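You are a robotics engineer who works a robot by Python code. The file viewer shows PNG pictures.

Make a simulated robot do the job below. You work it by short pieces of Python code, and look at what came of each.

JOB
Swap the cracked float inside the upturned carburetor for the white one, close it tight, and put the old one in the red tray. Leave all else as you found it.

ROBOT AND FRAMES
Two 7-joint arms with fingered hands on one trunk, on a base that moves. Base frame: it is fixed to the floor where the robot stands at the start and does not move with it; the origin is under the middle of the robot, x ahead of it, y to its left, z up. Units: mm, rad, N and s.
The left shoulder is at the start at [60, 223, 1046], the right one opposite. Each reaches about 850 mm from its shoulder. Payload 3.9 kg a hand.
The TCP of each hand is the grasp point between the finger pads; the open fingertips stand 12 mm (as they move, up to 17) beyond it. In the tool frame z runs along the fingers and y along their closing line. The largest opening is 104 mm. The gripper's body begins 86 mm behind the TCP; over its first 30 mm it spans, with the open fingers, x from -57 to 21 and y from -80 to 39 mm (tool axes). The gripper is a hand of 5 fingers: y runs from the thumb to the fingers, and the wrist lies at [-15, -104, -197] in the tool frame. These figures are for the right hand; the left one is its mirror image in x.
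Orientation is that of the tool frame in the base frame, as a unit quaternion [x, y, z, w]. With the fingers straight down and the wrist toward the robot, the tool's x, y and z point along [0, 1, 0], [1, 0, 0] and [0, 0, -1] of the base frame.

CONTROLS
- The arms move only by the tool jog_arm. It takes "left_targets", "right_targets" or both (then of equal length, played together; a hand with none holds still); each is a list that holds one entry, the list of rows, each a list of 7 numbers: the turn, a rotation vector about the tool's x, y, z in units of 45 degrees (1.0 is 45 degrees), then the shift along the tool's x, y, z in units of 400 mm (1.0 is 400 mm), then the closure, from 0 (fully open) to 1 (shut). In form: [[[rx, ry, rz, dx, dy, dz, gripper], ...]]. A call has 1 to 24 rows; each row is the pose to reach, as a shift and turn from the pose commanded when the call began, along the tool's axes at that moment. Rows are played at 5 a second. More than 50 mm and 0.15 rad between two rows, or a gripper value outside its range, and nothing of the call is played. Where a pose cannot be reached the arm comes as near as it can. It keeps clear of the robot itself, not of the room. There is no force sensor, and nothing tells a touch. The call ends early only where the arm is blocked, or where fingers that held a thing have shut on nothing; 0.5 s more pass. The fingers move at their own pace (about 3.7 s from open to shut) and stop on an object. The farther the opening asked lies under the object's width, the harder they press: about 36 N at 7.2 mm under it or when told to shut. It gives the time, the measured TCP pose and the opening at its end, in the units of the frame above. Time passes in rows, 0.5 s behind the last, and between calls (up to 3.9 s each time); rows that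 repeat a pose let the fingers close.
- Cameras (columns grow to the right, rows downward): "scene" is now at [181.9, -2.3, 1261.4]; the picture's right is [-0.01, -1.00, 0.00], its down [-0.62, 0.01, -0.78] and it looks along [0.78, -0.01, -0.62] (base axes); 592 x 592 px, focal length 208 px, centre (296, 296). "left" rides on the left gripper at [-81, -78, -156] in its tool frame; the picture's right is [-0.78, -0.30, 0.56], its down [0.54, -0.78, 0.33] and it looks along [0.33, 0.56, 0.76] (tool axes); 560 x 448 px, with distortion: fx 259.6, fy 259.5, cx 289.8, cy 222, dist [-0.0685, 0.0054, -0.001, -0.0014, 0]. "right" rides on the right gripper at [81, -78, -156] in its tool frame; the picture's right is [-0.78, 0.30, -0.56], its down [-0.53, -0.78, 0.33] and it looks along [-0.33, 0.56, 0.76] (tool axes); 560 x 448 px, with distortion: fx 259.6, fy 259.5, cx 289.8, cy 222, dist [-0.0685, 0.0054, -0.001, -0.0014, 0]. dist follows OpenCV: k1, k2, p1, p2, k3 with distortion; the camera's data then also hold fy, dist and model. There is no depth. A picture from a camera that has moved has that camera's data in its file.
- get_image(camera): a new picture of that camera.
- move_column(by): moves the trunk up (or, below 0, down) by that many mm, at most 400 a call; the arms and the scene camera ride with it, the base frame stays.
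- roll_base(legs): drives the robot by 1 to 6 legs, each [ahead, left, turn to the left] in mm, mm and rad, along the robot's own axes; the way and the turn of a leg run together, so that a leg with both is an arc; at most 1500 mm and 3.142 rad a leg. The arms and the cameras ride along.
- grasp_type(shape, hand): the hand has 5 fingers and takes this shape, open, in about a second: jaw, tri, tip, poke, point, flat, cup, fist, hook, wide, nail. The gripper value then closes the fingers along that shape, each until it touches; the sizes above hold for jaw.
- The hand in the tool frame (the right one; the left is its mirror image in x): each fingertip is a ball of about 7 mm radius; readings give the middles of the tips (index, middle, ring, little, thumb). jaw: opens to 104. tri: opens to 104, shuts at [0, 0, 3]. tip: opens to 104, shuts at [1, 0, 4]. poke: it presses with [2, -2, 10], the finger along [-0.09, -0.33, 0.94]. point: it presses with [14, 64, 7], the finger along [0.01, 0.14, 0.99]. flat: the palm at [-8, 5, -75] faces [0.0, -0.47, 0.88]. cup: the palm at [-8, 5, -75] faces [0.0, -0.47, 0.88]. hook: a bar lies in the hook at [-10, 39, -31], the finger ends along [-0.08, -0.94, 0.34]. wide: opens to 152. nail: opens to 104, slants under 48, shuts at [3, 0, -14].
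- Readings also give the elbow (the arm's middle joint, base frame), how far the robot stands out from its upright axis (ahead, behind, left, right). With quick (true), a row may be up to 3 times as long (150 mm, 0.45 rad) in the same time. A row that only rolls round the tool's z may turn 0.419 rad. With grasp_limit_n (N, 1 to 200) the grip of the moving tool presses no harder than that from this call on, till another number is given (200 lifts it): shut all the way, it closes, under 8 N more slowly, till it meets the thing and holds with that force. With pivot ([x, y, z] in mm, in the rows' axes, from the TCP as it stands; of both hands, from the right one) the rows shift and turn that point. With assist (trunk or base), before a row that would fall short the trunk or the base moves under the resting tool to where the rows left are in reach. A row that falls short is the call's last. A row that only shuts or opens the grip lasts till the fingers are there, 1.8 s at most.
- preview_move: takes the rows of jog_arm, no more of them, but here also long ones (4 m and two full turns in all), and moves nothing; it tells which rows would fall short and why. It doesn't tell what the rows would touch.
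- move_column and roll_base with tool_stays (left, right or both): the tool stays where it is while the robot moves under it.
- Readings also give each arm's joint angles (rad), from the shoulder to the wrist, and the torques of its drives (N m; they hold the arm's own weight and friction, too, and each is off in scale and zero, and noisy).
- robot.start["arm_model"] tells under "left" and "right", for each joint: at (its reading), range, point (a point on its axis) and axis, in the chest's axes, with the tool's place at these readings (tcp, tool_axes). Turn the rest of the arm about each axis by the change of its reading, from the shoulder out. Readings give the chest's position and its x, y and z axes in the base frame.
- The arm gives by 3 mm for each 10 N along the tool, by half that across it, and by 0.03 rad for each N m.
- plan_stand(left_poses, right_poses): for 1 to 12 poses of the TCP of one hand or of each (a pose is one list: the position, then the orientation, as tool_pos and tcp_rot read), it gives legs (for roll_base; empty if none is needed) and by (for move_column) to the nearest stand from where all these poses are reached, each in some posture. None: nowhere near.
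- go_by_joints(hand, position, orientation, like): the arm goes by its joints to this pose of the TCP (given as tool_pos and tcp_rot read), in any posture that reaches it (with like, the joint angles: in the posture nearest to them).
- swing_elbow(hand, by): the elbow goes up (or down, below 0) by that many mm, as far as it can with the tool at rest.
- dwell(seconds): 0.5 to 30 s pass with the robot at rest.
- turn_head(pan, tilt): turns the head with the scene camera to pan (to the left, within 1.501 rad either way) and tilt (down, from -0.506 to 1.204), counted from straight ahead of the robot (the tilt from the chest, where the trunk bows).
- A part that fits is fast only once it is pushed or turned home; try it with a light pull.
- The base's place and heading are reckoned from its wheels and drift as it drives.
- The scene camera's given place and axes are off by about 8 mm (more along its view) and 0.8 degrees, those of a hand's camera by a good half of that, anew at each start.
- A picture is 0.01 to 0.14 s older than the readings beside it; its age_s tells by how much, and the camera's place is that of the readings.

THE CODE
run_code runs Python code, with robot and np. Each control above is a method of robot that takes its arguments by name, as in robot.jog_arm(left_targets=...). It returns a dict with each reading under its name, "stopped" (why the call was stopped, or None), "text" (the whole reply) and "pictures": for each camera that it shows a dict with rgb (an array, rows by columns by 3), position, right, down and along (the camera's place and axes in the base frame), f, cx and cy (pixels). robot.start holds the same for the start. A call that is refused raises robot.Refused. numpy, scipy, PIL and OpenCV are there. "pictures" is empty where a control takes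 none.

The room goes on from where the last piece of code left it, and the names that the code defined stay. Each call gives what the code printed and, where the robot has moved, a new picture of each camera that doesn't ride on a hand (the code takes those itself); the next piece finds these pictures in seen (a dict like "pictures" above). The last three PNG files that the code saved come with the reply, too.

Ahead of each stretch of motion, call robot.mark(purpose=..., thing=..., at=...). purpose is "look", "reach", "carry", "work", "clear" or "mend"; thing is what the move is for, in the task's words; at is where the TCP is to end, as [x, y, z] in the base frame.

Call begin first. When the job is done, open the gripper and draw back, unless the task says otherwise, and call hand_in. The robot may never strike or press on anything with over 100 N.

Request:
begin()

```text
The code runs in /workdir/runs/start0.
time_s: 0.0
left_tool_pos: [459.4, 153.7, 1147.1]
left_tcp_rot: [0.707, 0.707, -0.001, -0.001]
left_width: 103.4
left_shape: jaw
left_fingertips: [[-6.0, 57.9, 3.3], [11.3, 59.2, 4.0], [27.6, 60.2, -0.4], [43.6, 57.5, -18.9], [0.1, -58.6, 2.2]]
left_joint angles: [2.117, 0.627, -0.998, 1.794, 1.429, -2.012, 1.075]
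left_joint torques: [11.87, -1.4, 5.52, -1.43, -0.61, 0.39, 0.08]
left_elbow: [312.8, 401.8, 1157.1]
right_tool_pos: [510.8, -333.8, 1113.3]
right_tcp_rot: [0.707, 0.707, -0.001, -0.001]
right_width: 103.7
right_shape: jaw
right_fingertips: [[6.2, 58.3, 2.9], [-11.5, 59.3, 4.5], [-28.6, 59.1, -0.3], [-43.5, 57.0, -19.6], [-0.7, -59.3, 2.5]]
right_joint angles: [1.798, 0.913, -0.693, 1.672, -1.908, 1.969, -2.609]
right_joint torques: [14.15, -0.28, 6.72, -1.08, -0.24, -0.47, 0.1]
right_elbow: [268.9, -475.2, 1070.7]
trunk travel left (down, up): [-170.0, 221.0]
robot x, y, heading: [1.4, -0.4, 0.005]
stands out: [586.0, 425.0, 478.0, 554.0]
chest position: [22.9, -1.6, 1052.1]
chest axes: [[0.9845, 0.0001, -0.1754], [0.0, 1.0, 0.0007], [0.1754, -0.0007, 0.9845]]
head pan, tilt: [-0.014, 0.494]
at 0 s; pictures: scene
```

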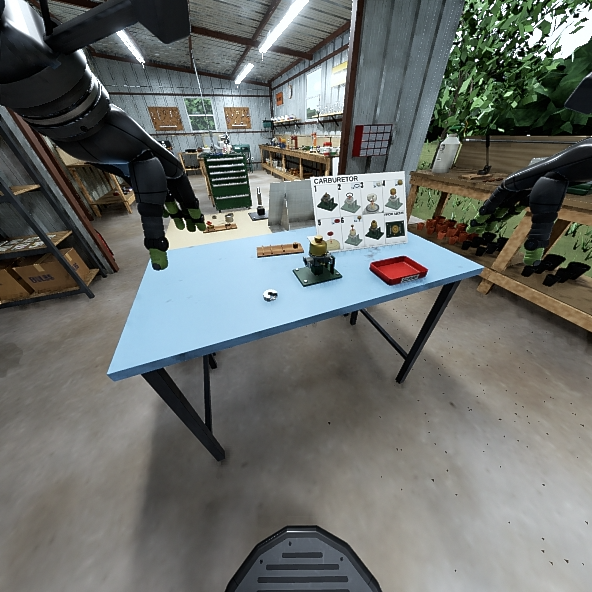

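```python
from PIL import Image
import cv2
print(robot.start.keys())
print(robot.start['arm_model'])
p=robot.start['pictures']['scene']
print({k:v for k,v in p.items() if k!='rgb'})
def crop(p,x0,y0,x1,y1,s,name):
    im=p['rgb'] if isinstance(p,dict) else p
    Image.fromarray(im).crop((x0,y0,x1,y1)).resize((int((x1-x0)*s),int((y1-y0)*s)),Image.LANCZOS).save(name)
crop(p,230,160,450,320,6,'a.png')
for c in ['left','right']:
    r=robot.get_image(camera=c)
    print(r.keys())
    q=r['pictures'][c]
    print({k:v for k,v in q.items() if k!='rgb'})
    Image.fromarray(q['rgb']).save(c+'.png')
```

```text
dict_keys(['stopped', 'text', 'time_s', 'left_tool_pos', 'left_tcp_rot', 'left_width', 'left_shape', 'left_fingertips', 'left_joint angles', 'left_joint torques', 'left_elbow', 'right_tool_pos', 'right_tcp_rot', 'right_width', 'right_shape', 'right_fingertips', 'right_joint angles', 'right_joint torques', 'right_elbow', 'trunk travel left (down, up)', 'robot x, y, heading', 'stands out', 'chest position', 'chest axes', 'head pan, tilt', 'pictures', 'arm_model'])
{'left': {'at': [2.11726, 0.62622, -0.99885, 1.7949, 1.42977, -2.01167, 1.07425], 'range': [[-1.15192, 2.96706], [-0.40143, 2.56563], [-2.56563, 2.56563], [0.03491, 2.51327], [-2.86234, 2.86234], [-2.00713, 2.00713], [-3.00197, 3.00197]], 'point': [[37.9, 154.3, 0.3], [37.9, 223.8, 0.2], [105.8, 281.4, 41.7], [267.2, 402.2, 152.9], [279.4, 333.8, 223.1], [275.6, 170.5, 348.0], [315.8, 170.5, 310.5]], 'axis': [[-0.0001, -1.0, 0.0007], [-0.5214, 0.0006, 0.8533], [-0.6915, -0.5863, -0.422], [0.709, -0.439, -0.5518], [0.0189, 0.7941, -0.6075], [-0.5983, -0.4779, -0.6432], [-0.7325, 0.0008, 0.6807]], 'slides': [False, False, False, False, False, False, False], 'tcp': [413.0, 155.3, 172.1], 'tool_axes': [[-0.0006, 1.0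, -0.0018], [0.9845, 0.0009, 0.1753], [0.1753, -0.0017, -0.9845]]}, 'right': {'at': [1.79699, 0.91298, -0.6929, 1.6715, -1.90747, 1.96821, -2.60927], 'range': [[-1.15192, 2.96706], [-0.40143, 2.56563], [-2.56563, 2.56563], [0.03491, 2.51327], [-2.86234, 2.86234], [-2.00713, 2.00713], [-3.00197, 3.00197]], 'point': [[37.8, -152.8, 0.5], [37.8, -222.3, 0.5], [96.3, -300.1, 14.2], [239.2, -473.8, 63.2], [276.6, -443.4, 149.5], [329.4, -347.0, 323.3], [369.7, -347.0, 285.9]], 'axis': [[-0.0001, -1.0, 0.0007], [0.2261, -0.0007, -0.9741], [0.5954, -0.7914, 0.1388], [-0.7376, -0.4699, 0.4849], [0.257, 0.4686, 0.8452], [-0.3457, 0.8613, -0.3725], [0.7327, -0.0003, -0.6806]], 'slides': [False, False, False, False, False, False, False], 'tcp': [466.9, -332.1, 147.5], 'tool_axes': [[-0.0002, 1.0, -0.0007], [0.9845, 0.0003, 0.1755], [0.1755, -0.0006, -0.9845]]}}
{'position': array([ 181.9,   -2.3, 1261.4]), 'right': array([-0.0139, -0.9999,  0.0018]), 'down': array([-0.6215,  0.0073, -0.7834]), 'along': array([ 0.7833, -0.012 , -0.6216]), 'f': 207.9, 'cx': 296.0, 'cy': 296.0, 'age_s': 0.099}
dict_keys(['stopped', 'text', 'taken', 'pictures'])
{'position': array([ 383.9,   71.8, 1304. ]), 'right': array([-0.2964, -0.777 , -0.5554]), 'down': array([-0.7779,  0.5337, -0.3318]), 'along': array([ 0.5542,  0.3337, -0.7626]), 'f': 259.6, 'cx': 289.8, 'cy': 222.0, 'fy': 259.5, 'dist': array([-0.0685,  0.0054, -0.001 , -0.0014,  0.    ]), 'model': 'radial', 'age_s': 0.125}
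dict_keys(['stopped', 'text', 'taken', 'pictures'])
{'position': array([ 431.7, -252.6, 1269.6]), 'right': array([ 0.2985, -0.7759,  0.5556]), 'down': array([-0.7767, -0.5358, -0.3311]), 'along': array([ 0.5546, -0.3327, -0.7627]), 'f': 259.6, 'cx': 289.8, 'cy': 222.0, 'fy': 259.5, 'dist': array([-0.0685,  0.0054, -0.001 , -0.0014,  0.    ]), 'model': 'radial', 'age_s': 0.121}
at 0 s; pictures: a.png, left.png, right.png
```

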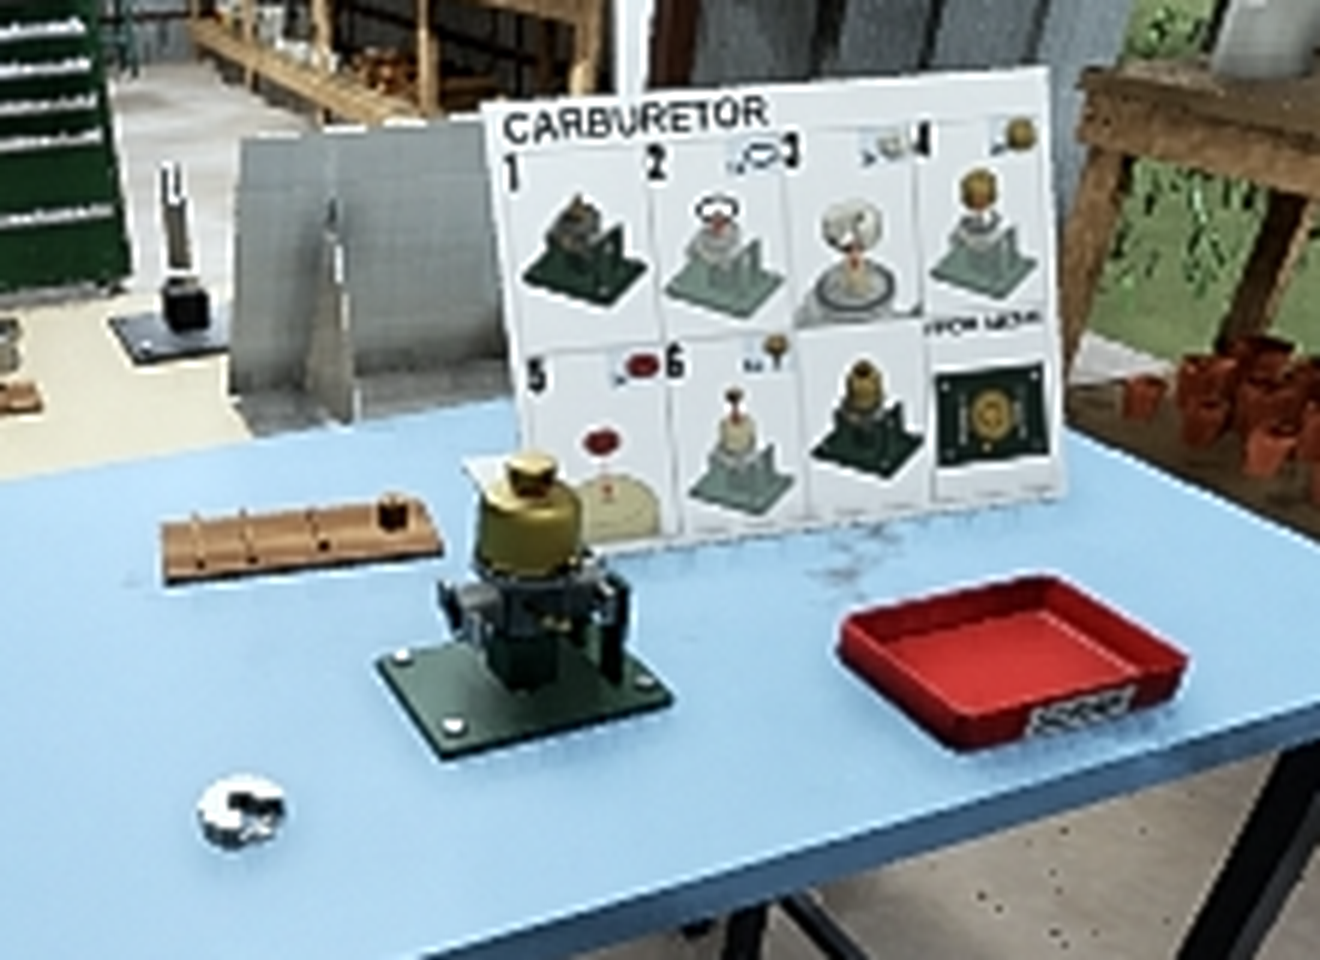

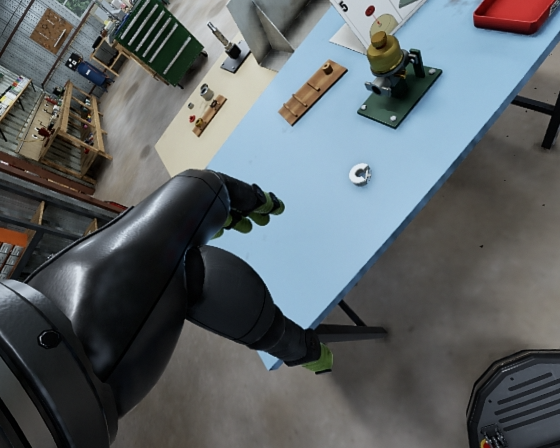

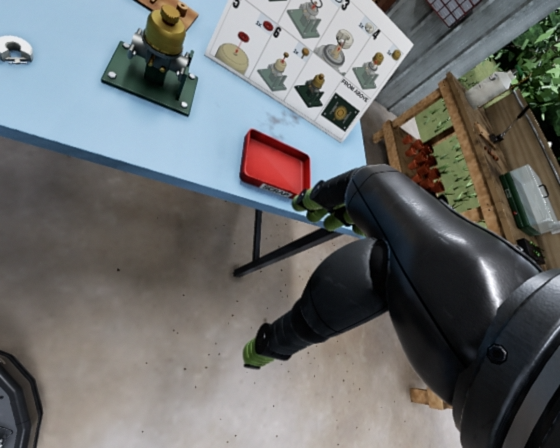

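```python
from scipy.spatial.transform import Rotation as Rot
def pic(c):
    return robot.get_image(camera=c)['pictures'][c]
def ray(p,u,v):
    if 'dist' in p:
        K=np.array([[p['f'],0,p['cx']],[0,p['fy'],p['cy']],[0,0,1.]])
        x,y=cv2.undistortPointsIter(np.array([[[u,v]]],float),K,np.array(p['dist']),None,None,(3,100,1e-9))[0,0]
    else:
        x=(u-p['cx'])/p['f'];y=(v-p['cy'])/p['f']
    d=p['right']*x+p['down']*y+p['along']
    return np.array(p['position'],float),d/np.linalg.norm(d)
def proj(p,X):
    X=np.atleast_2d(np.array(X,float))-p['position']
    c=np.stack([X@p['right'],X@p['down'],X@p['along']],1)
    if 'dist' in p:
        K=np.array([[p['f'],0,p['cx']],[0,p['fy'],p['cy']],[0,0,1.]])
        return cv2.projectPoints(c,np.zeros(3),np.zeros(3),K,np.array(p['dist']))[0][:,0]
    return c[:,:2]/c[:,2:]*p['f']+[p['cx'],p['cy']]
def onz(p,u,v,z):
    o,d=ray(p,u,v);return o+d*(z-o[2])/d[2]
def tri(obs):
    A=np.zeros((3,3));b=np.zeros(3);R=[]
    for p,u,v in obs:
        o,d=ray(p,u,v);M=np.eye(3)-np.outer(d,d);A+=M;b+=M@o;R.append((o,M))
    X=np.linalg.solve(A,b)
    return X.round(1),[round(float(np.linalg.norm(M@(X-o))),1) for o,M in R]
def avgpic(c,n=6):
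    ps=[pic(c) for i in range(n)]
    p=dict(ps[0]);p['rgb']=np.mean([q['rgb'].astype(float) for q in ps],0).round().astype(np.uint8)
    return p
S0=avgpic('scene');L0=avgpic('left');R0=avgpic('right')
crop(L0,260,0,560,220,4,'l.png');crop(R0,0,0,220,150,6,'r.png');crop(R0,200,0,420,200,6,'r2.png')
```

```text
at 0 s; pictures: l.png, r.png, r2.png
```

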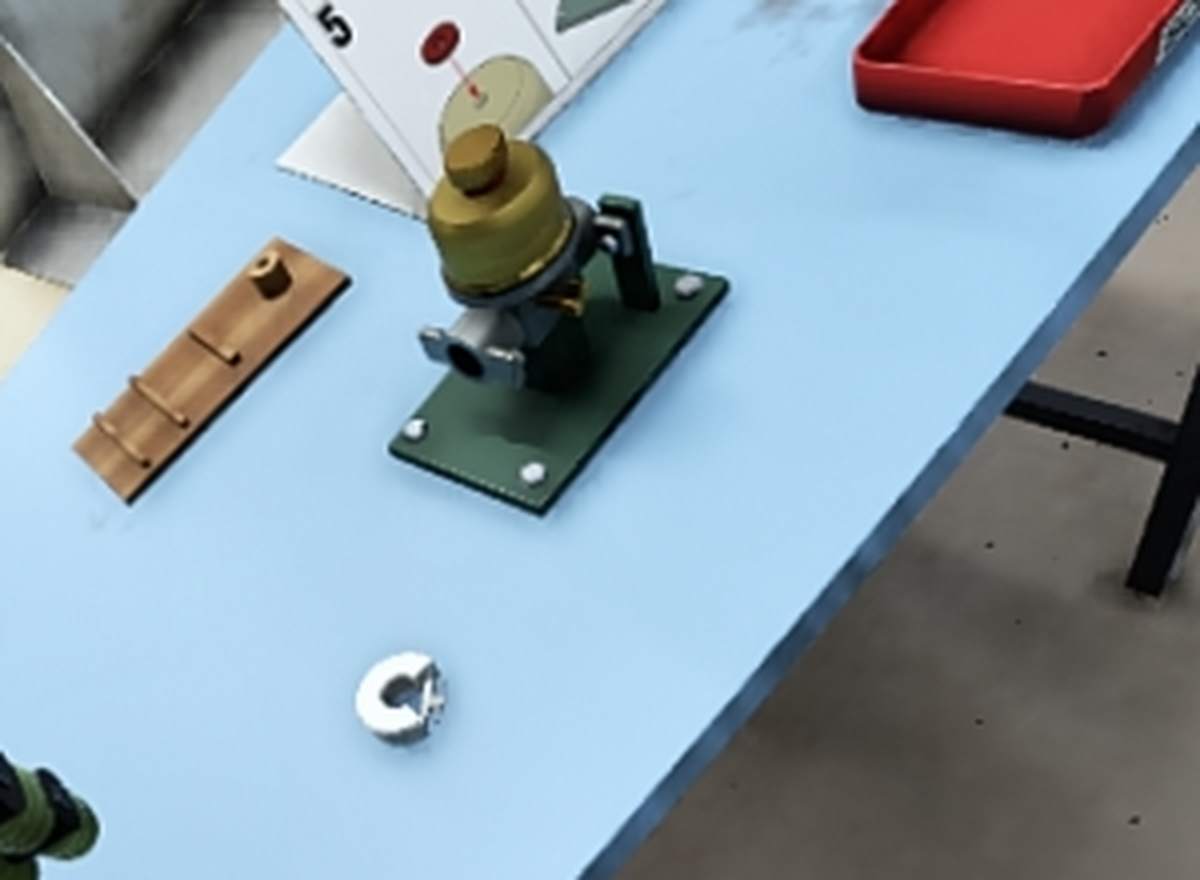

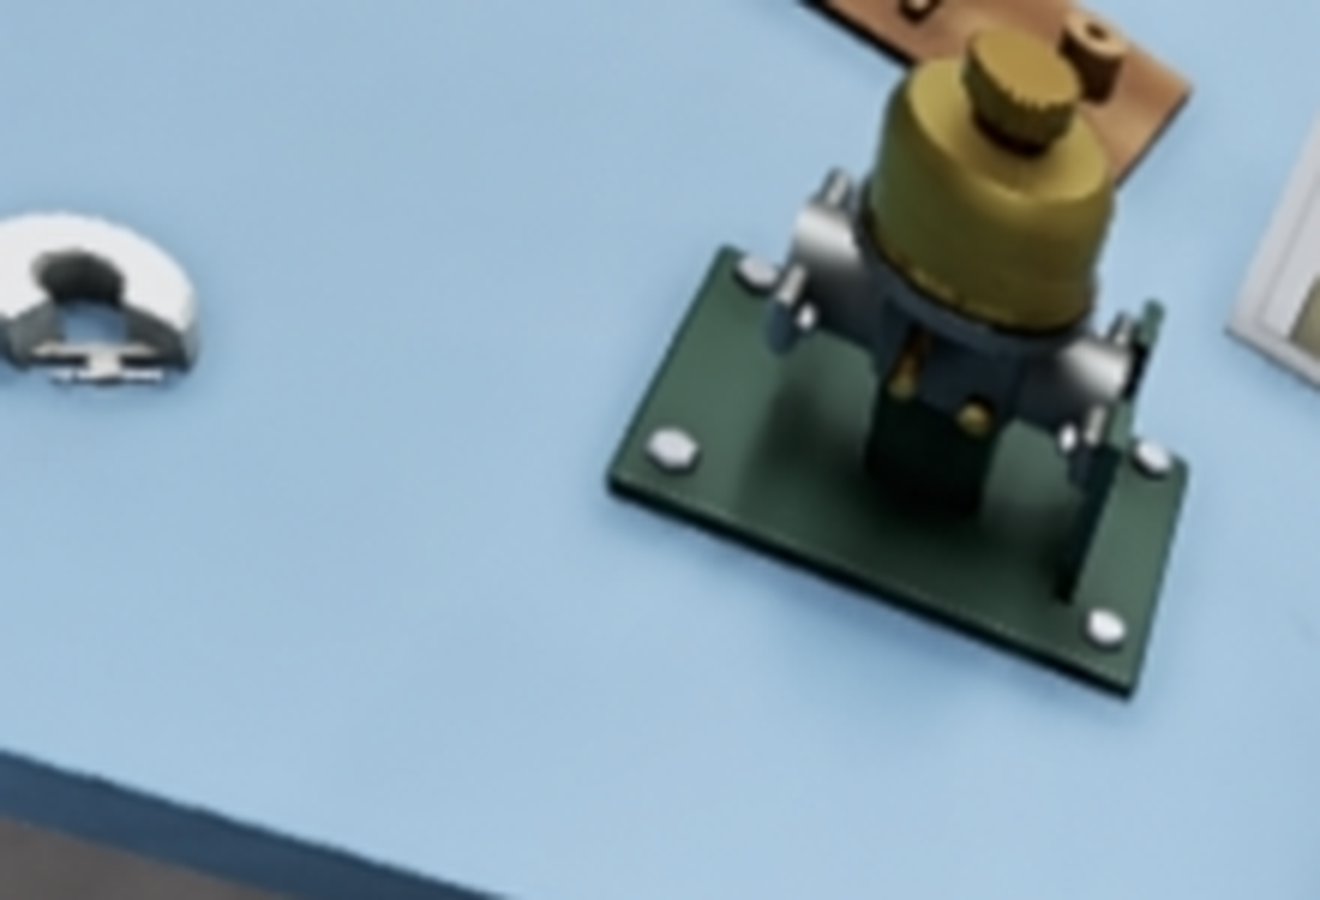

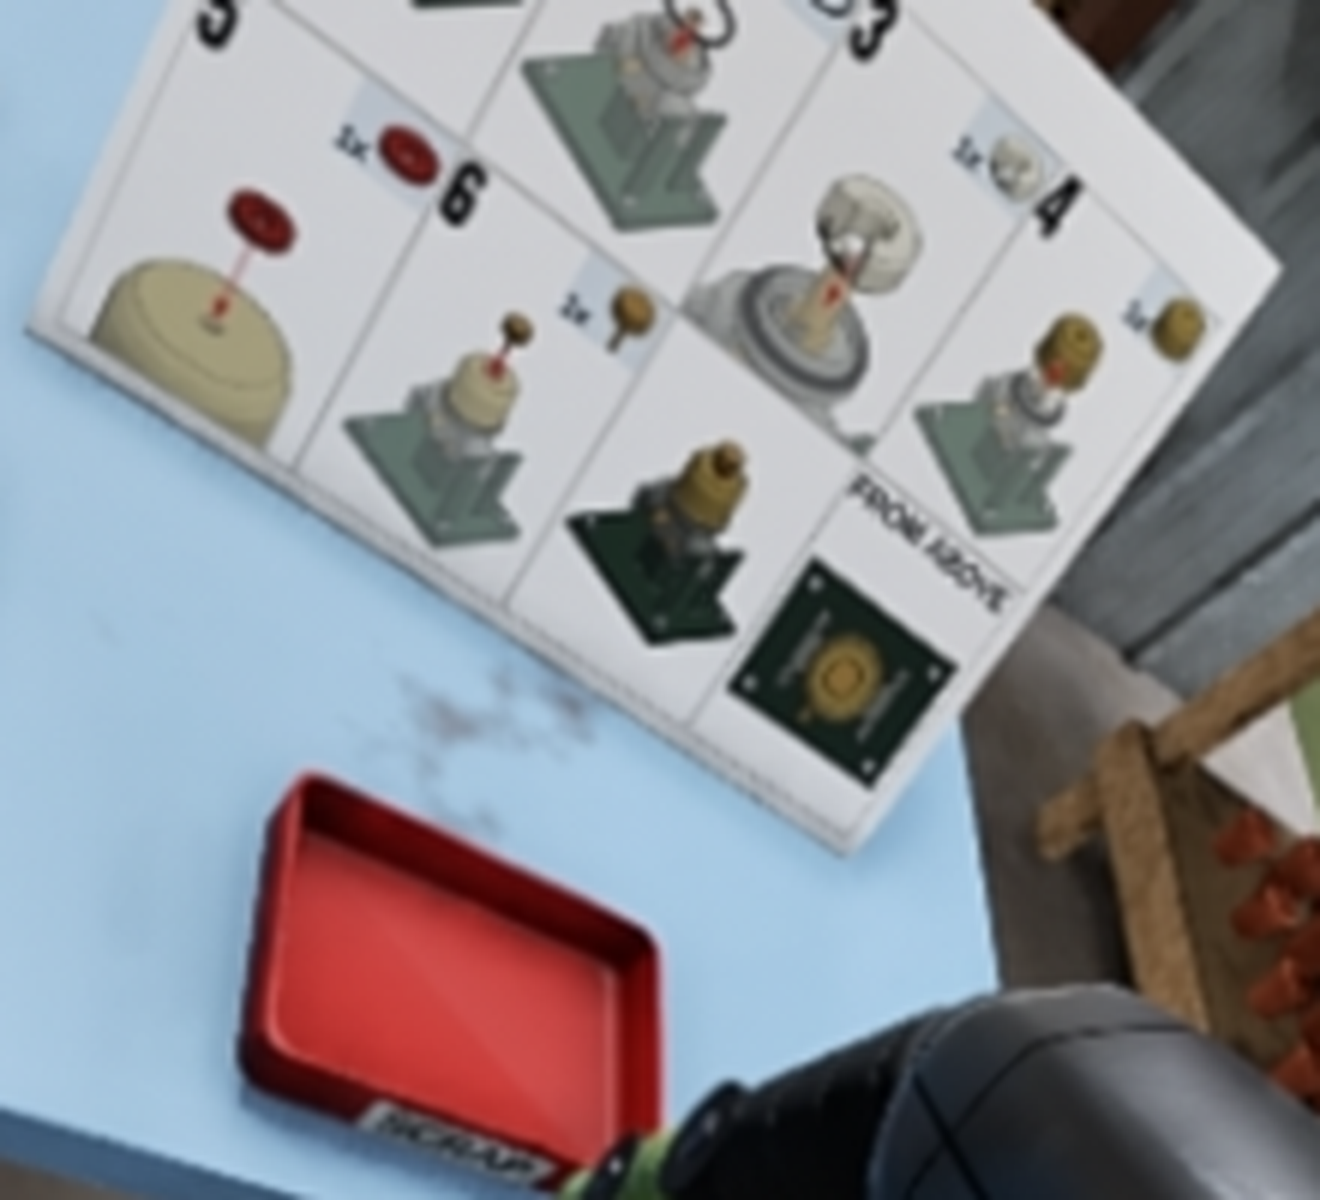

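```python
s=lambda X,Y:(S0,230+X/6,160+Y/6)
l=lambda X,Y:(L0,260+X/4,Y/4)
r=lambda X,Y:(R0,X/6,Y/6)
r2=lambda X,Y:(R0,200+X/6,Y/6)
print('bolt FL',tri([s(454,724),l(533,472),r(673,447)]))
print('bolt BL',tri([s(402,655),l(415,427),r(757,270)]))
print('bolt FR',tri([s(646,681),l(688,285),r(1105,626)]))
print('knob top',tri([s(530,464),l(473,147),r(1025,68)]))
print('socket',tri([s(393,499),l(264,264),r(1095,35)]))
print('board corner FR',tri([s(443,545),l(351,279)]))
print('board corner BR',tri([s(422,497),l(278,238),r(1190,88)]))
print('board corner FL',tri([s(163,578),l(127,500)]))
print('board corner BL',tri([s(161,523),l(72,449)]))
print('float',tri([s(243,802),l(399,692),r(76,278)]))
print('tray FL',tri([s(960,715),l(1098,90),r2(262,1040)]))
print('tray BL',tri([s(843,620),l(858,55),r2(305,775)]))
print('tray BR',tri([s(1050,577),r2(655,935)]))
print('card BR',tri([s(1066,497),r2(847,853)]))
print('card TR',tri([s(1047,68),r2(1282,267)]))
for nm,uv in dict(FL=(108,374),FR=(484,267),BR=(408,232)).items(): print(nm,[onz(S0,*uv,z).round() for z in (750,780)])
print(tri([(S0,108,374),(L0,269,370)]))
```

```text
bolt FL (array([757.5, -34.3, 875.8]), [10.1, 5.8, 4.7])
bolt BL (array([831.2,  -6.7, 876.9]), [10.7, 6.2, 4.8])
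bolt FR (array([ 797.3, -146.1,  876.9]), [11.0, 6.0, 5.4])
knob top (array([ 815.2,  -75.9, 1001.5]), [8.0, 4.5, 3.8])
socket (array([1016.9,   -3. ,  892.2]), [10.8, 7.2, 3.8])
board corner FR (array([1023.8,  -44.5,  844.5]), [5.5, 5.5])
board corner BR (array([1059.2,  -24.3,  873.8]), [11.1, 7.6, 3.7])
board corner FL (array([1021.1,  162.9,  821.7]), [4.3, 4.3])
board corner BL (array([1124. ,  181. ,  816.9]), [6.7, 6.7])
float (array([693.3,  77.5, 874.2]), [11.2, 6.2, 5.4])
tray FL (array([ 734. , -301.2,  892.3]), [9.8, 5.0, 5.2])
tray BL (array([ 837.4, -268.7,  892.8]), [10.7, 5.6, 5.4])
tray BR (array([ 851.2, -396.3,  916.8]), [8.4, 8.4])
card BR (array([ 979. , -464.7,  910.2]), [8.3, 8.3])
card TR (array([1093.7, -429.6, 1141.4]), [0.3, 0.3])
FL [array([496., 497., 750.]), array([477., 467., 780.])]
FR [array([1041., -921.,  750.]), array([ 990., -867.,  780.])]
BR [array([1485., -747.,  750.]), array([1409., -704.,  780.])]
(array([451.1, 436.3, 823. ]), [8.2, 8.2])
at 0 s; pictures: none, as the robot has not moved
```

```python
print('bolt FL',tri([l(533,472),r(673,447)]))
print('bolt BL',tri([l(415,427),r(757,270)]))
print('bolt FR',tri([l(688,285),r(1105,626)]))
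print('knob top',tri([l(473,147),r(1025,68)]))
print('socket',tri([l(264,264),r(1095,35)]))
print('board corner BR',tri([l(278,238),r(1190,88)]))
print('float',tri([l(399,692),r(76,278)]))
print('tray FL',tri([l(1098,90),r2(262,1040)]))
print('tray BL',tri([l(858,55),r2(305,775)]))
z=860
for uv in [(269,370),(405,220),(560,32)]: print('edge L',onz(L0,*uv,z).round())
for uv in [(0,125),(85,150),(250,200)]: print('edge R',onz(R0,*uv,z).round())
for uv in [(108,374),(484,267),(408,232)]: print('edge S',onz(S0,*uv,z).round())
for uv in [(220,459),(399,382),(213,367),(352,323)]: print('legs',onz(S0,*uv,0).round())
for XY in [(351,279),(278,238),(127,500),(72,449),(233,357),(184,421),(146,462)]:print('board',onz(*l(*XY),866).round())
print(onz(S0,302,526,200),onz(S0,302,526,300))
```

```text
bolt FL (array([759.9, -29.4, 876.7]), [0.4, 0.4])
bolt BL (array([833.8,  -1.7, 878.4]), [0.7, 0.7])
bolt FR (array([ 800.9, -141. ,  876.4]), [0.6, 0.6])
knob top (array([ 816.8,  -72.2, 1003.2]), [0.3, 0.3])
socket (array([1022.7,    2.7,  891.5]), [1.3, 1.3])
board corner BR (array([1067.1,  -18.2,  871.4]), [1.0, 1.0])
float (array([694.9,  82.3, 877.3]), [0.7, 0.7])
tray FL (array([ 736.8, -296.8,  891.6]), [0.8, 0.8])
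tray BL (array([ 840.5, -264. ,  892.8]), [0.3, 0.3])
edge L [444. 417. 860.]
edge L [571.  63. 860.]
edge L [ 712. -328.  860.]
edge R [590.  11. 860.]
edge R [626. -84. 860.]
edge R [ 719. -337.  860.]
edge S [428. 389. 860.]
edge S [ 856. -723.  860.]
edge S [1205. -587.  860.]
legs [489. 364.   0.]
legs [ 875. -676.    0.]
legs [999. 550.   0.]
legs [1401. -492.    0.]
board [990. -34. 866.]
board [1078.  -20.  866.]
board [961. 158. 866.]
board [1046.  176.  866.]
board [1006.   51.  866.]
board [987. 100. 866.]
board [979. 135. 866.]
[249.89118498 -25.67947725 200.        ] [243.48538274 -23.47677542 300.        ]
at 0 s; pictures: none, as the robot has not moved
```

```python
from scipy.optimize import least_squares
AM=robot.start['arm_model']
def rv(a,t):
    a=np.array(a,float);a/=np.linalg.norm(a);K=np.array([[0,-a[2],a[1]],[a[2],0,-a[0]],[-a[1],a[0],0]])
    return np.eye(3)+np.sin(t)*K+(1-np.cos(t))*K@K
def fk(h,q,full=False):
    m=AM[h];R=np.eye(3);t=np.zeros(3);P=[];A=[]
    for i in range(7):
        p=np.array(m['point'][i]);P.append(R@p+t);A.append(R@np.array(m['axis'][i]))
        Ri=rv(m['axis'][i],q[i]-m['at'][i]);t=t+R@(p-Ri@p);R=R@Ri
    pos=R@np.array(m['tcp'])+t;Rt=R@np.array(m['tool_axes']).T
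    return (pos,Rt,np.array(P),np.array(A)) if full else (pos,Rt)
def Rdown(yaw):
    c,s_=np.cos(yaw),np.sin(yaw)
    return np.array([[-s_,c,0],[c,s_,0],[0,0,-1.]]).T
def ik(h,pos,R,q0,cp,cR,margin=0.05,it=80):
    p=cR.T@(np.array(pos)-cp);Rr=cR.T@R
    rg=np.array(AM[h]['range']);lo=rg[:,0]+margin;hi=rg[:,1]-margin
    q=np.clip(np.array(q0,float),lo,hi)
    for k in range(it):
        x,Rt,P,A=fk(h,q,True)
        e=np.r_[(p-x)/300,Rot.from_matrix(Rr@Rt.T).as_rotvec()]
        if np.linalg.norm(e)<1e-3:break
        J=np.vstack([np.cross(A,x-P).T/300,A.T])
        for _ in range(3):
            dq=J.T@np.linalg.solve(J@J.T+1e-3*np.eye(6),e)
            b=((q<=lo+1e-6)&(dq<0))|((q>=hi-1e-6)&(dq>0))
            if not b.any():break
            J[:,b]=0
        dq*=min(1,0.3/np.abs(dq).max());q=np.clip(q+dq,lo,hi)
    return q,np.linalg.norm(e),cR@P[3]+cp
cR0=np.array(robot.start['chest axes']).T;cp0=np.array(robot.start['chest position'])
def yawrange(h,pos,cp,y0):
    q,e,_=ik(h,pos,Rdown(np.radians(y0)),AM[h]['at'],cp,cR0,it=200)
    if e>3e-3:return None
    out=[]
    for sg in(-1,1):
        qq=q;y=y0
        while abs(y-y0)<200:
            q2,e,el=ik(h,pos,Rdown(np.radians(y+sg*10)),qq,cp,cR0,it=30)
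            if e>3e-3:break
            qq=q2;y+=sg*10
        out.append(y)
    return out
import time;t=time.time()
for dz in (0,100,200):
    for x in (400,470,540):
        print(dz,x,[ (y,yawrange('right',[x,y,998],cp0+[0,0,dz],40)) for y in (-100,0,80)])
print(time.time()-t)
```

```text
0 400 [(-100, [-160, 60]), (0, [-160, 70]), (80, [-90, 70])]
0 470 [(-100, [-160, 50]), (0, [-120, 60]), (80, [-70, 60])]
0 540 [(-100, [-110, 40]), (0, [-90, 50]), (80, [-60, 50])]
100 400 [(-100, [-160, 60]), (0, [-160, 70]), (80, [-160, 80])]
100 470 [(-100, [-160, 50]), (0, [-160, 60]), (80, [-80, 70])]
100 540 [(-100, [-160, 40]), (0, [-110, 50]), (80, [-70, 60])]
200 400 [(-100, [-160, 60]), (0, [-160, 70]), (80, [-160, 80])]
200 470 [(-100, [-160, 50]), (0, [-160, 60]), (80, [-90, 70])]
200 540 [(-100, [-160, 50]), (0, [-120, 50]), (80, [-70, 60])]
0.8841581344604492
at 0 s; pictures: none, as the robot has not moved
```

```python
TH=0.353
ea=np.array([np.cos(TH),np.sin(TH),0]);eb=np.array([-np.sin(TH),np.cos(TH),0])
C0=np.array([816.8,-72.2,0])
rel=lambda X:np.array([(X-C0)@ea,(X-C0)@eb,X[2]]).round()
print('card BL',rel(onz(*r2(28,330),866)),'BR',rel(onz(*r2(847,853),866)))
# correct scene pose against hand cams
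pts=[(tri([l(533,472),r(673,447)])[0],s(454,724)),(tri([l(415,427),r(757,270)])[0],s(402,655)),(tri([l(688,285),r(1105,626)])[0],s(646,681)),(tri([l(473,147),r(1025,68)])[0],s(530,464)),(tri([l(264,264),r(1095,35)])[0],s(393,499)),(tri([l(399,692),r(76,278)])[0],s(243,802)),(tri([l(1098,90),r2(262,1040)])[0],s(960,715)),(tri([l(858,55),r2(305,775)])[0],s(843,620))]
def adj(p,x):
    q=dict(p);M=np.stack([p['right'],p['down'],p['along']],1);M2=M@Rot.from_rotvec(x[:3]).as_matrix()
    q['right'],q['down'],q['along']=M2.T;q['position']=p['position']+M@x[3:6];return q
f=lambda x:np.r_[np.concatenate([proj(adj(S0,x),X)[0]-o[1:] for X,o in pts])/0.5,x[:3]/0.014,x[3:]/8]
sol=least_squares(f,np.zeros(6));print(sol.x,sol.fun.round(1));xs=sol.x
S0c=adj(S0,xs);sc=lambda X,Y:(S0c,230+X/6,160+Y/6)
X,e=tri([sc(1047,68),r2(1282,267)]);print('TR',rel(X),e)
X,e=tri([sc(1066,497),r2(847,853)]);print('BR',rel(X),e)
X,e=tri([sc(537,376),r2(217,15),l(337,27)]);print('5',rel(X),e)
for XY in [(960,715),(843,620),(1050,577),(1186,660)]:print('tray',rel(onz(*sc(*XY),892)))
print('float',rel(np.array([694.9,82.3,877])))
a_,b_=onz(*r(52,374),872),onz(*r(162,376),872);print(rel(a_),rel(b_),np.degrees(np.arctan2(*(b_-a_)[1::-1])-TH))
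for dz in (0,80):
  for x in (430,470):
    for nm,P,y in [('float',[x-61,187,872],-50),('carb',[x,0,960],-60),('above',[x,0,1060],-60),('tray',[x-100,-265,885],-80),('trayup',[x-100,-265,980],-80)]:
        print(dz,x,nm,yawrange('left',P,cp0+[0,0,dz],y))
```

```text
card BL [134. -73. 866.] BR [  85. -475.  866.]
[ 1.66020404e-03 -1.66893610e-02  1.33987154e-02 -2.99361841e+00
 -7.00278614e+00  1.30870328e+00] [ 0.1  0.4  0.1 -0.2 -0.8  0.2  1.  -0.2 -0.2  0.7 -0.3 -0.6  0.1  0.3
 -0.2 -0.6  0.1 -1.2  1.  -0.4 -0.9  0.2]
TR [ 192. -470. 1130.] [1.4, 1.4]
BR [  60. -457.  882.] [3.0, 3.0]
5 [186. -94. 976.] [1.0, 1.5, 0.6]
tray [-152. -183.  892.]
tray [ -45. -188.  892.]
tray [ -49. -339.  892.]
tray [-156. -336.  892.]
float [-61. 187. 877.]
[-88. 182. 872.] [-77. 164. 872.] -57.72952560255161
0 430 float [-250, -50]
0 430 carb [-230, 120]
0 430 above [-170, 110]
0 430 tray [-130, -40]
0 430 trayup [-130, -30]
0 470 float [-240, -10]
0 470 carb [-210, 120]
0 470 above [-160, 100]
0 470 tray [-130, -30]
0 470 trayup [-120, -30]
80 430 float [-250, -40]
80 430 carb [-240, 110]
80 430 above [-220, 120]
80 430 tray [-130, -40]
80 430 trayup [-130, -40]
80 470 float [-240, 80]
80 470 carb [-230, 120]
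80 470 above [-180, 120]
80 470 tray [-130, -30]
80 470 trayup [-130, -30]
at 0 s; pictures: none, as the robot has not moved
```

```python
goal=(C0-475*ea)[:2]
x0,y0,h0=robot.start['robot x, y, heading']
th=TH-h0
d=rv([0,0,1],-h0)[:2,:2]@(goal-[x0,y0])
V=np.array([[np.sin(th),-(1-np.cos(th))],[1-np.cos(th),np.sin(th)]])/th
leg=np.linalg.solve(V,d);print(goal,leg,th)
at=np.r_[goal,0]+rv([0,0,1],th)@np.array(robot.start['right_tool_pos'])
robot.mark(purpose='reach',thing='carburetor',at=at.round().tolist())
st=robot.roll_base(legs=[[float(leg[0]),float(leg[1]),float(th)]])
print(st['text'])
S1=avgpic('scene');L1=avgpic('left');R1=avgpic('right')
crop(L1,0,0,560,448,2,'l.png');crop(R1,0,0,560,448,2,'r.png');crop(S1,180,170,520,420,4,'a.png')
```

```text
[ 371.08859795 -236.41432971] [ 323.38983286 -299.57415479] 0.348
time_s: 2.8
left_tool_pos: [746.4, 70.4, 1149.0]
left_tcp_rot: [0.57, 0.822, 0.0, 0.0]
left_width: 103.4
left_shape: jaw
left_fingertips: [[-6.0, 57.9, 3.3], [11.3, 59.2, 4.0], [27.6, 60.2, -0.4], [43.6, 57.5, -18.9], [0.1, -58.6, 2.2]]
left_joint angles: [2.119, 0.628, -0.997, 1.796, 1.431, -2.014, 1.073]
left_joint torques: [11.01, -2.23, 5.38, -1.71, -0.67, 0.53, 0.08]
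left_elbow: [520.9, 248.1, 1155.9]
right_tool_pos: [961.9, -369.0, 1115.2]
right_tcp_rot: [0.569, 0.822, 0.0, 0.0]
right_width: 103.7
right_shape: jaw
right_fingertips: [[6.2, 58.3, 2.9], [-11.5, 59.3, 4.5], [-28.6, 59.1, -0.3], [-43.5, 57.0, -19.6], [-0.7, -59.3, 2.5]]
right_joint angles: [1.799, 0.913, -0.691, 1.674, -1.906, 1.97, -2.608]
right_joint torques: [13.09, 0.44, 6.12, -1.33, -0.36, -0.51, 0.08]
right_elbow: [788.5, -585.4, 1071.3]
trunk travel left (down, up): [-171.0, 221.0]
robot x, y, heading: [371.4, -234.8, 0.355]
stands out: [584.0, 426.0, 480.0, 553.0]
chest position: [389.3, -228.1, 1052.1]
chest axes: [[0.9224, 0.345, -0.1739], [-0.3504, 0.9366, -0.0004], [0.1627, 0.0613, 0.9848]]
head pan, tilt: [-0.014, 0.494]
at 3 s; pictures: scene, l.png, r.png, a.png
```

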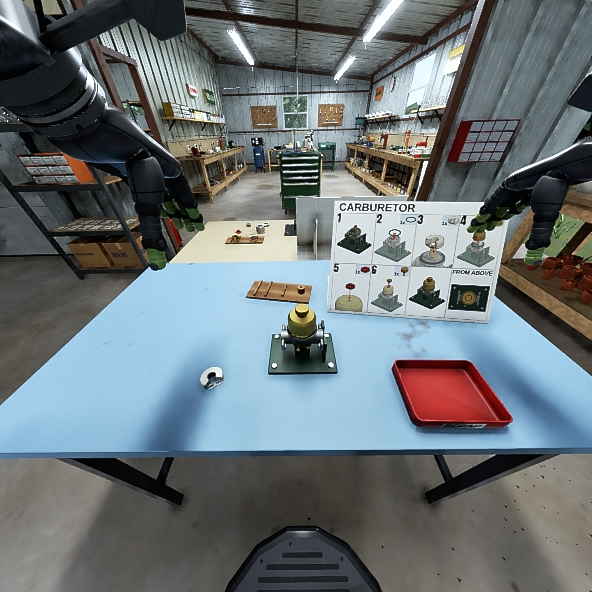

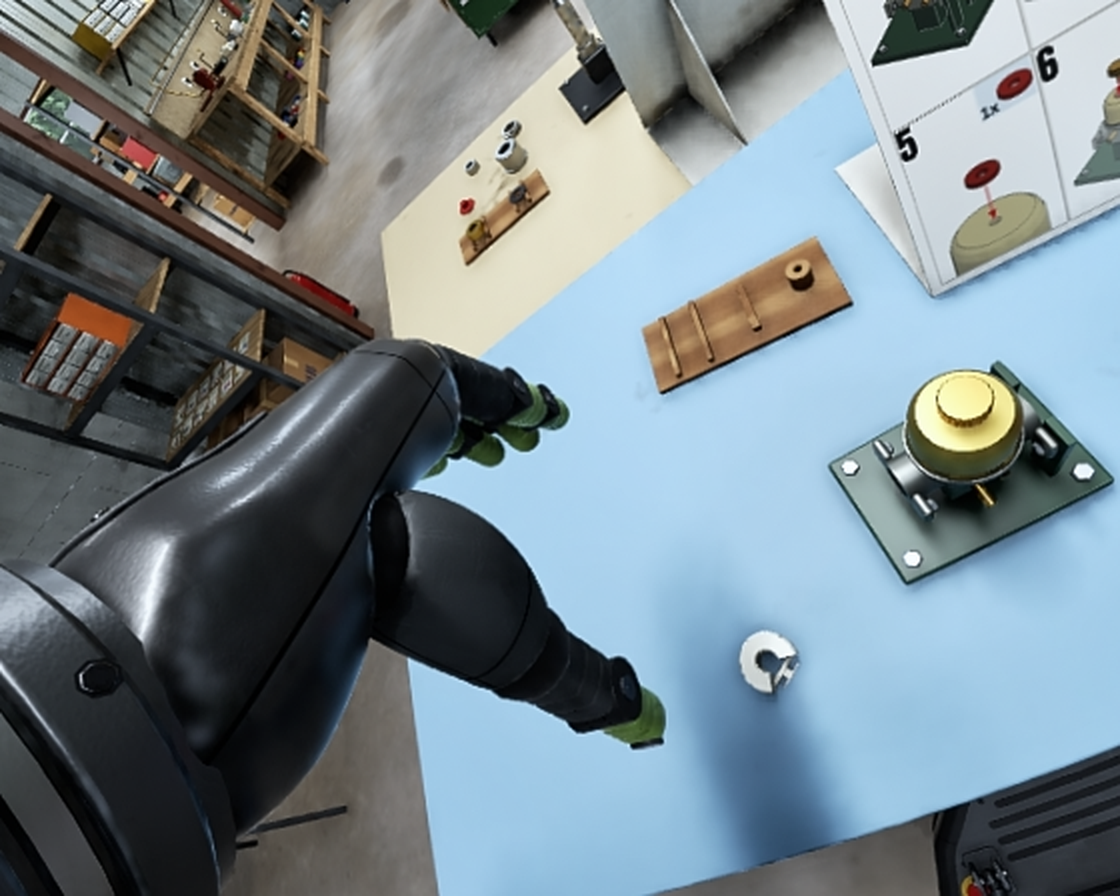

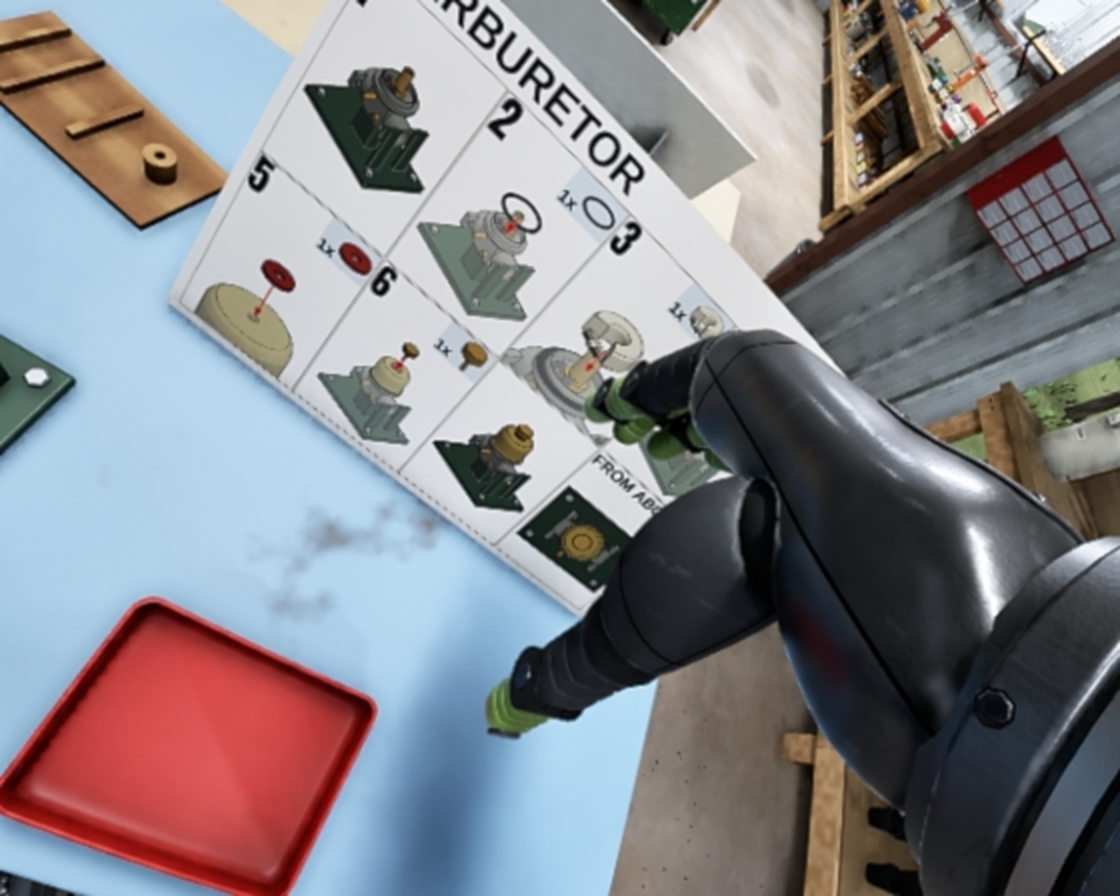

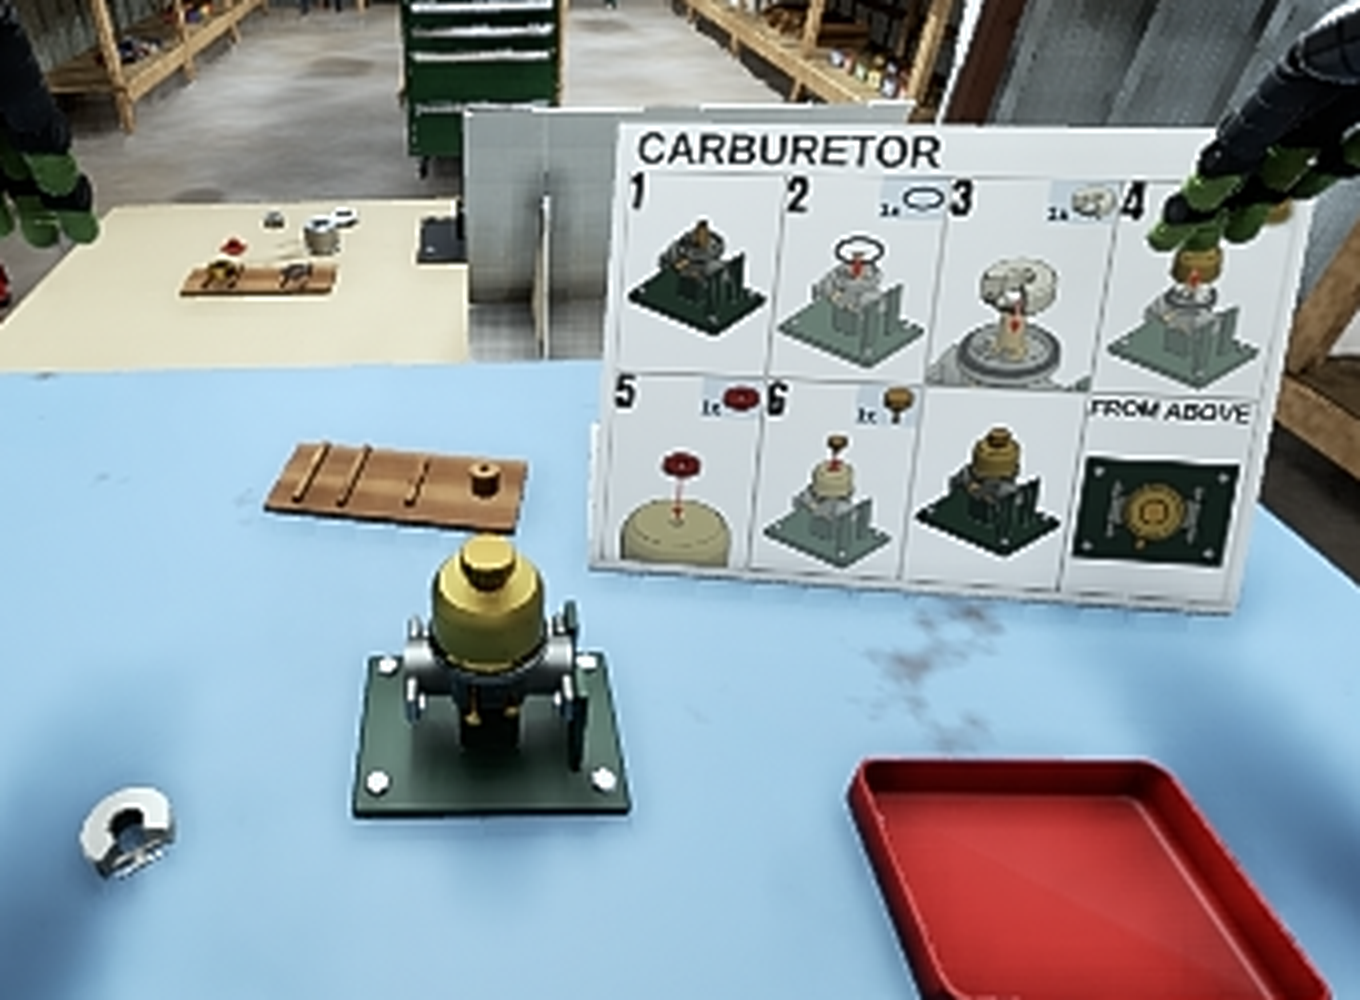

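```python
crop(L1,405,165,560,300,8,'l.png');crop(L1,360,305,410,355,20,'l2.png');crop(R1,140,20,380,230,5,'r.png')
```

```text
at 3 s; pictures: l.png, l2.png, r.png
```

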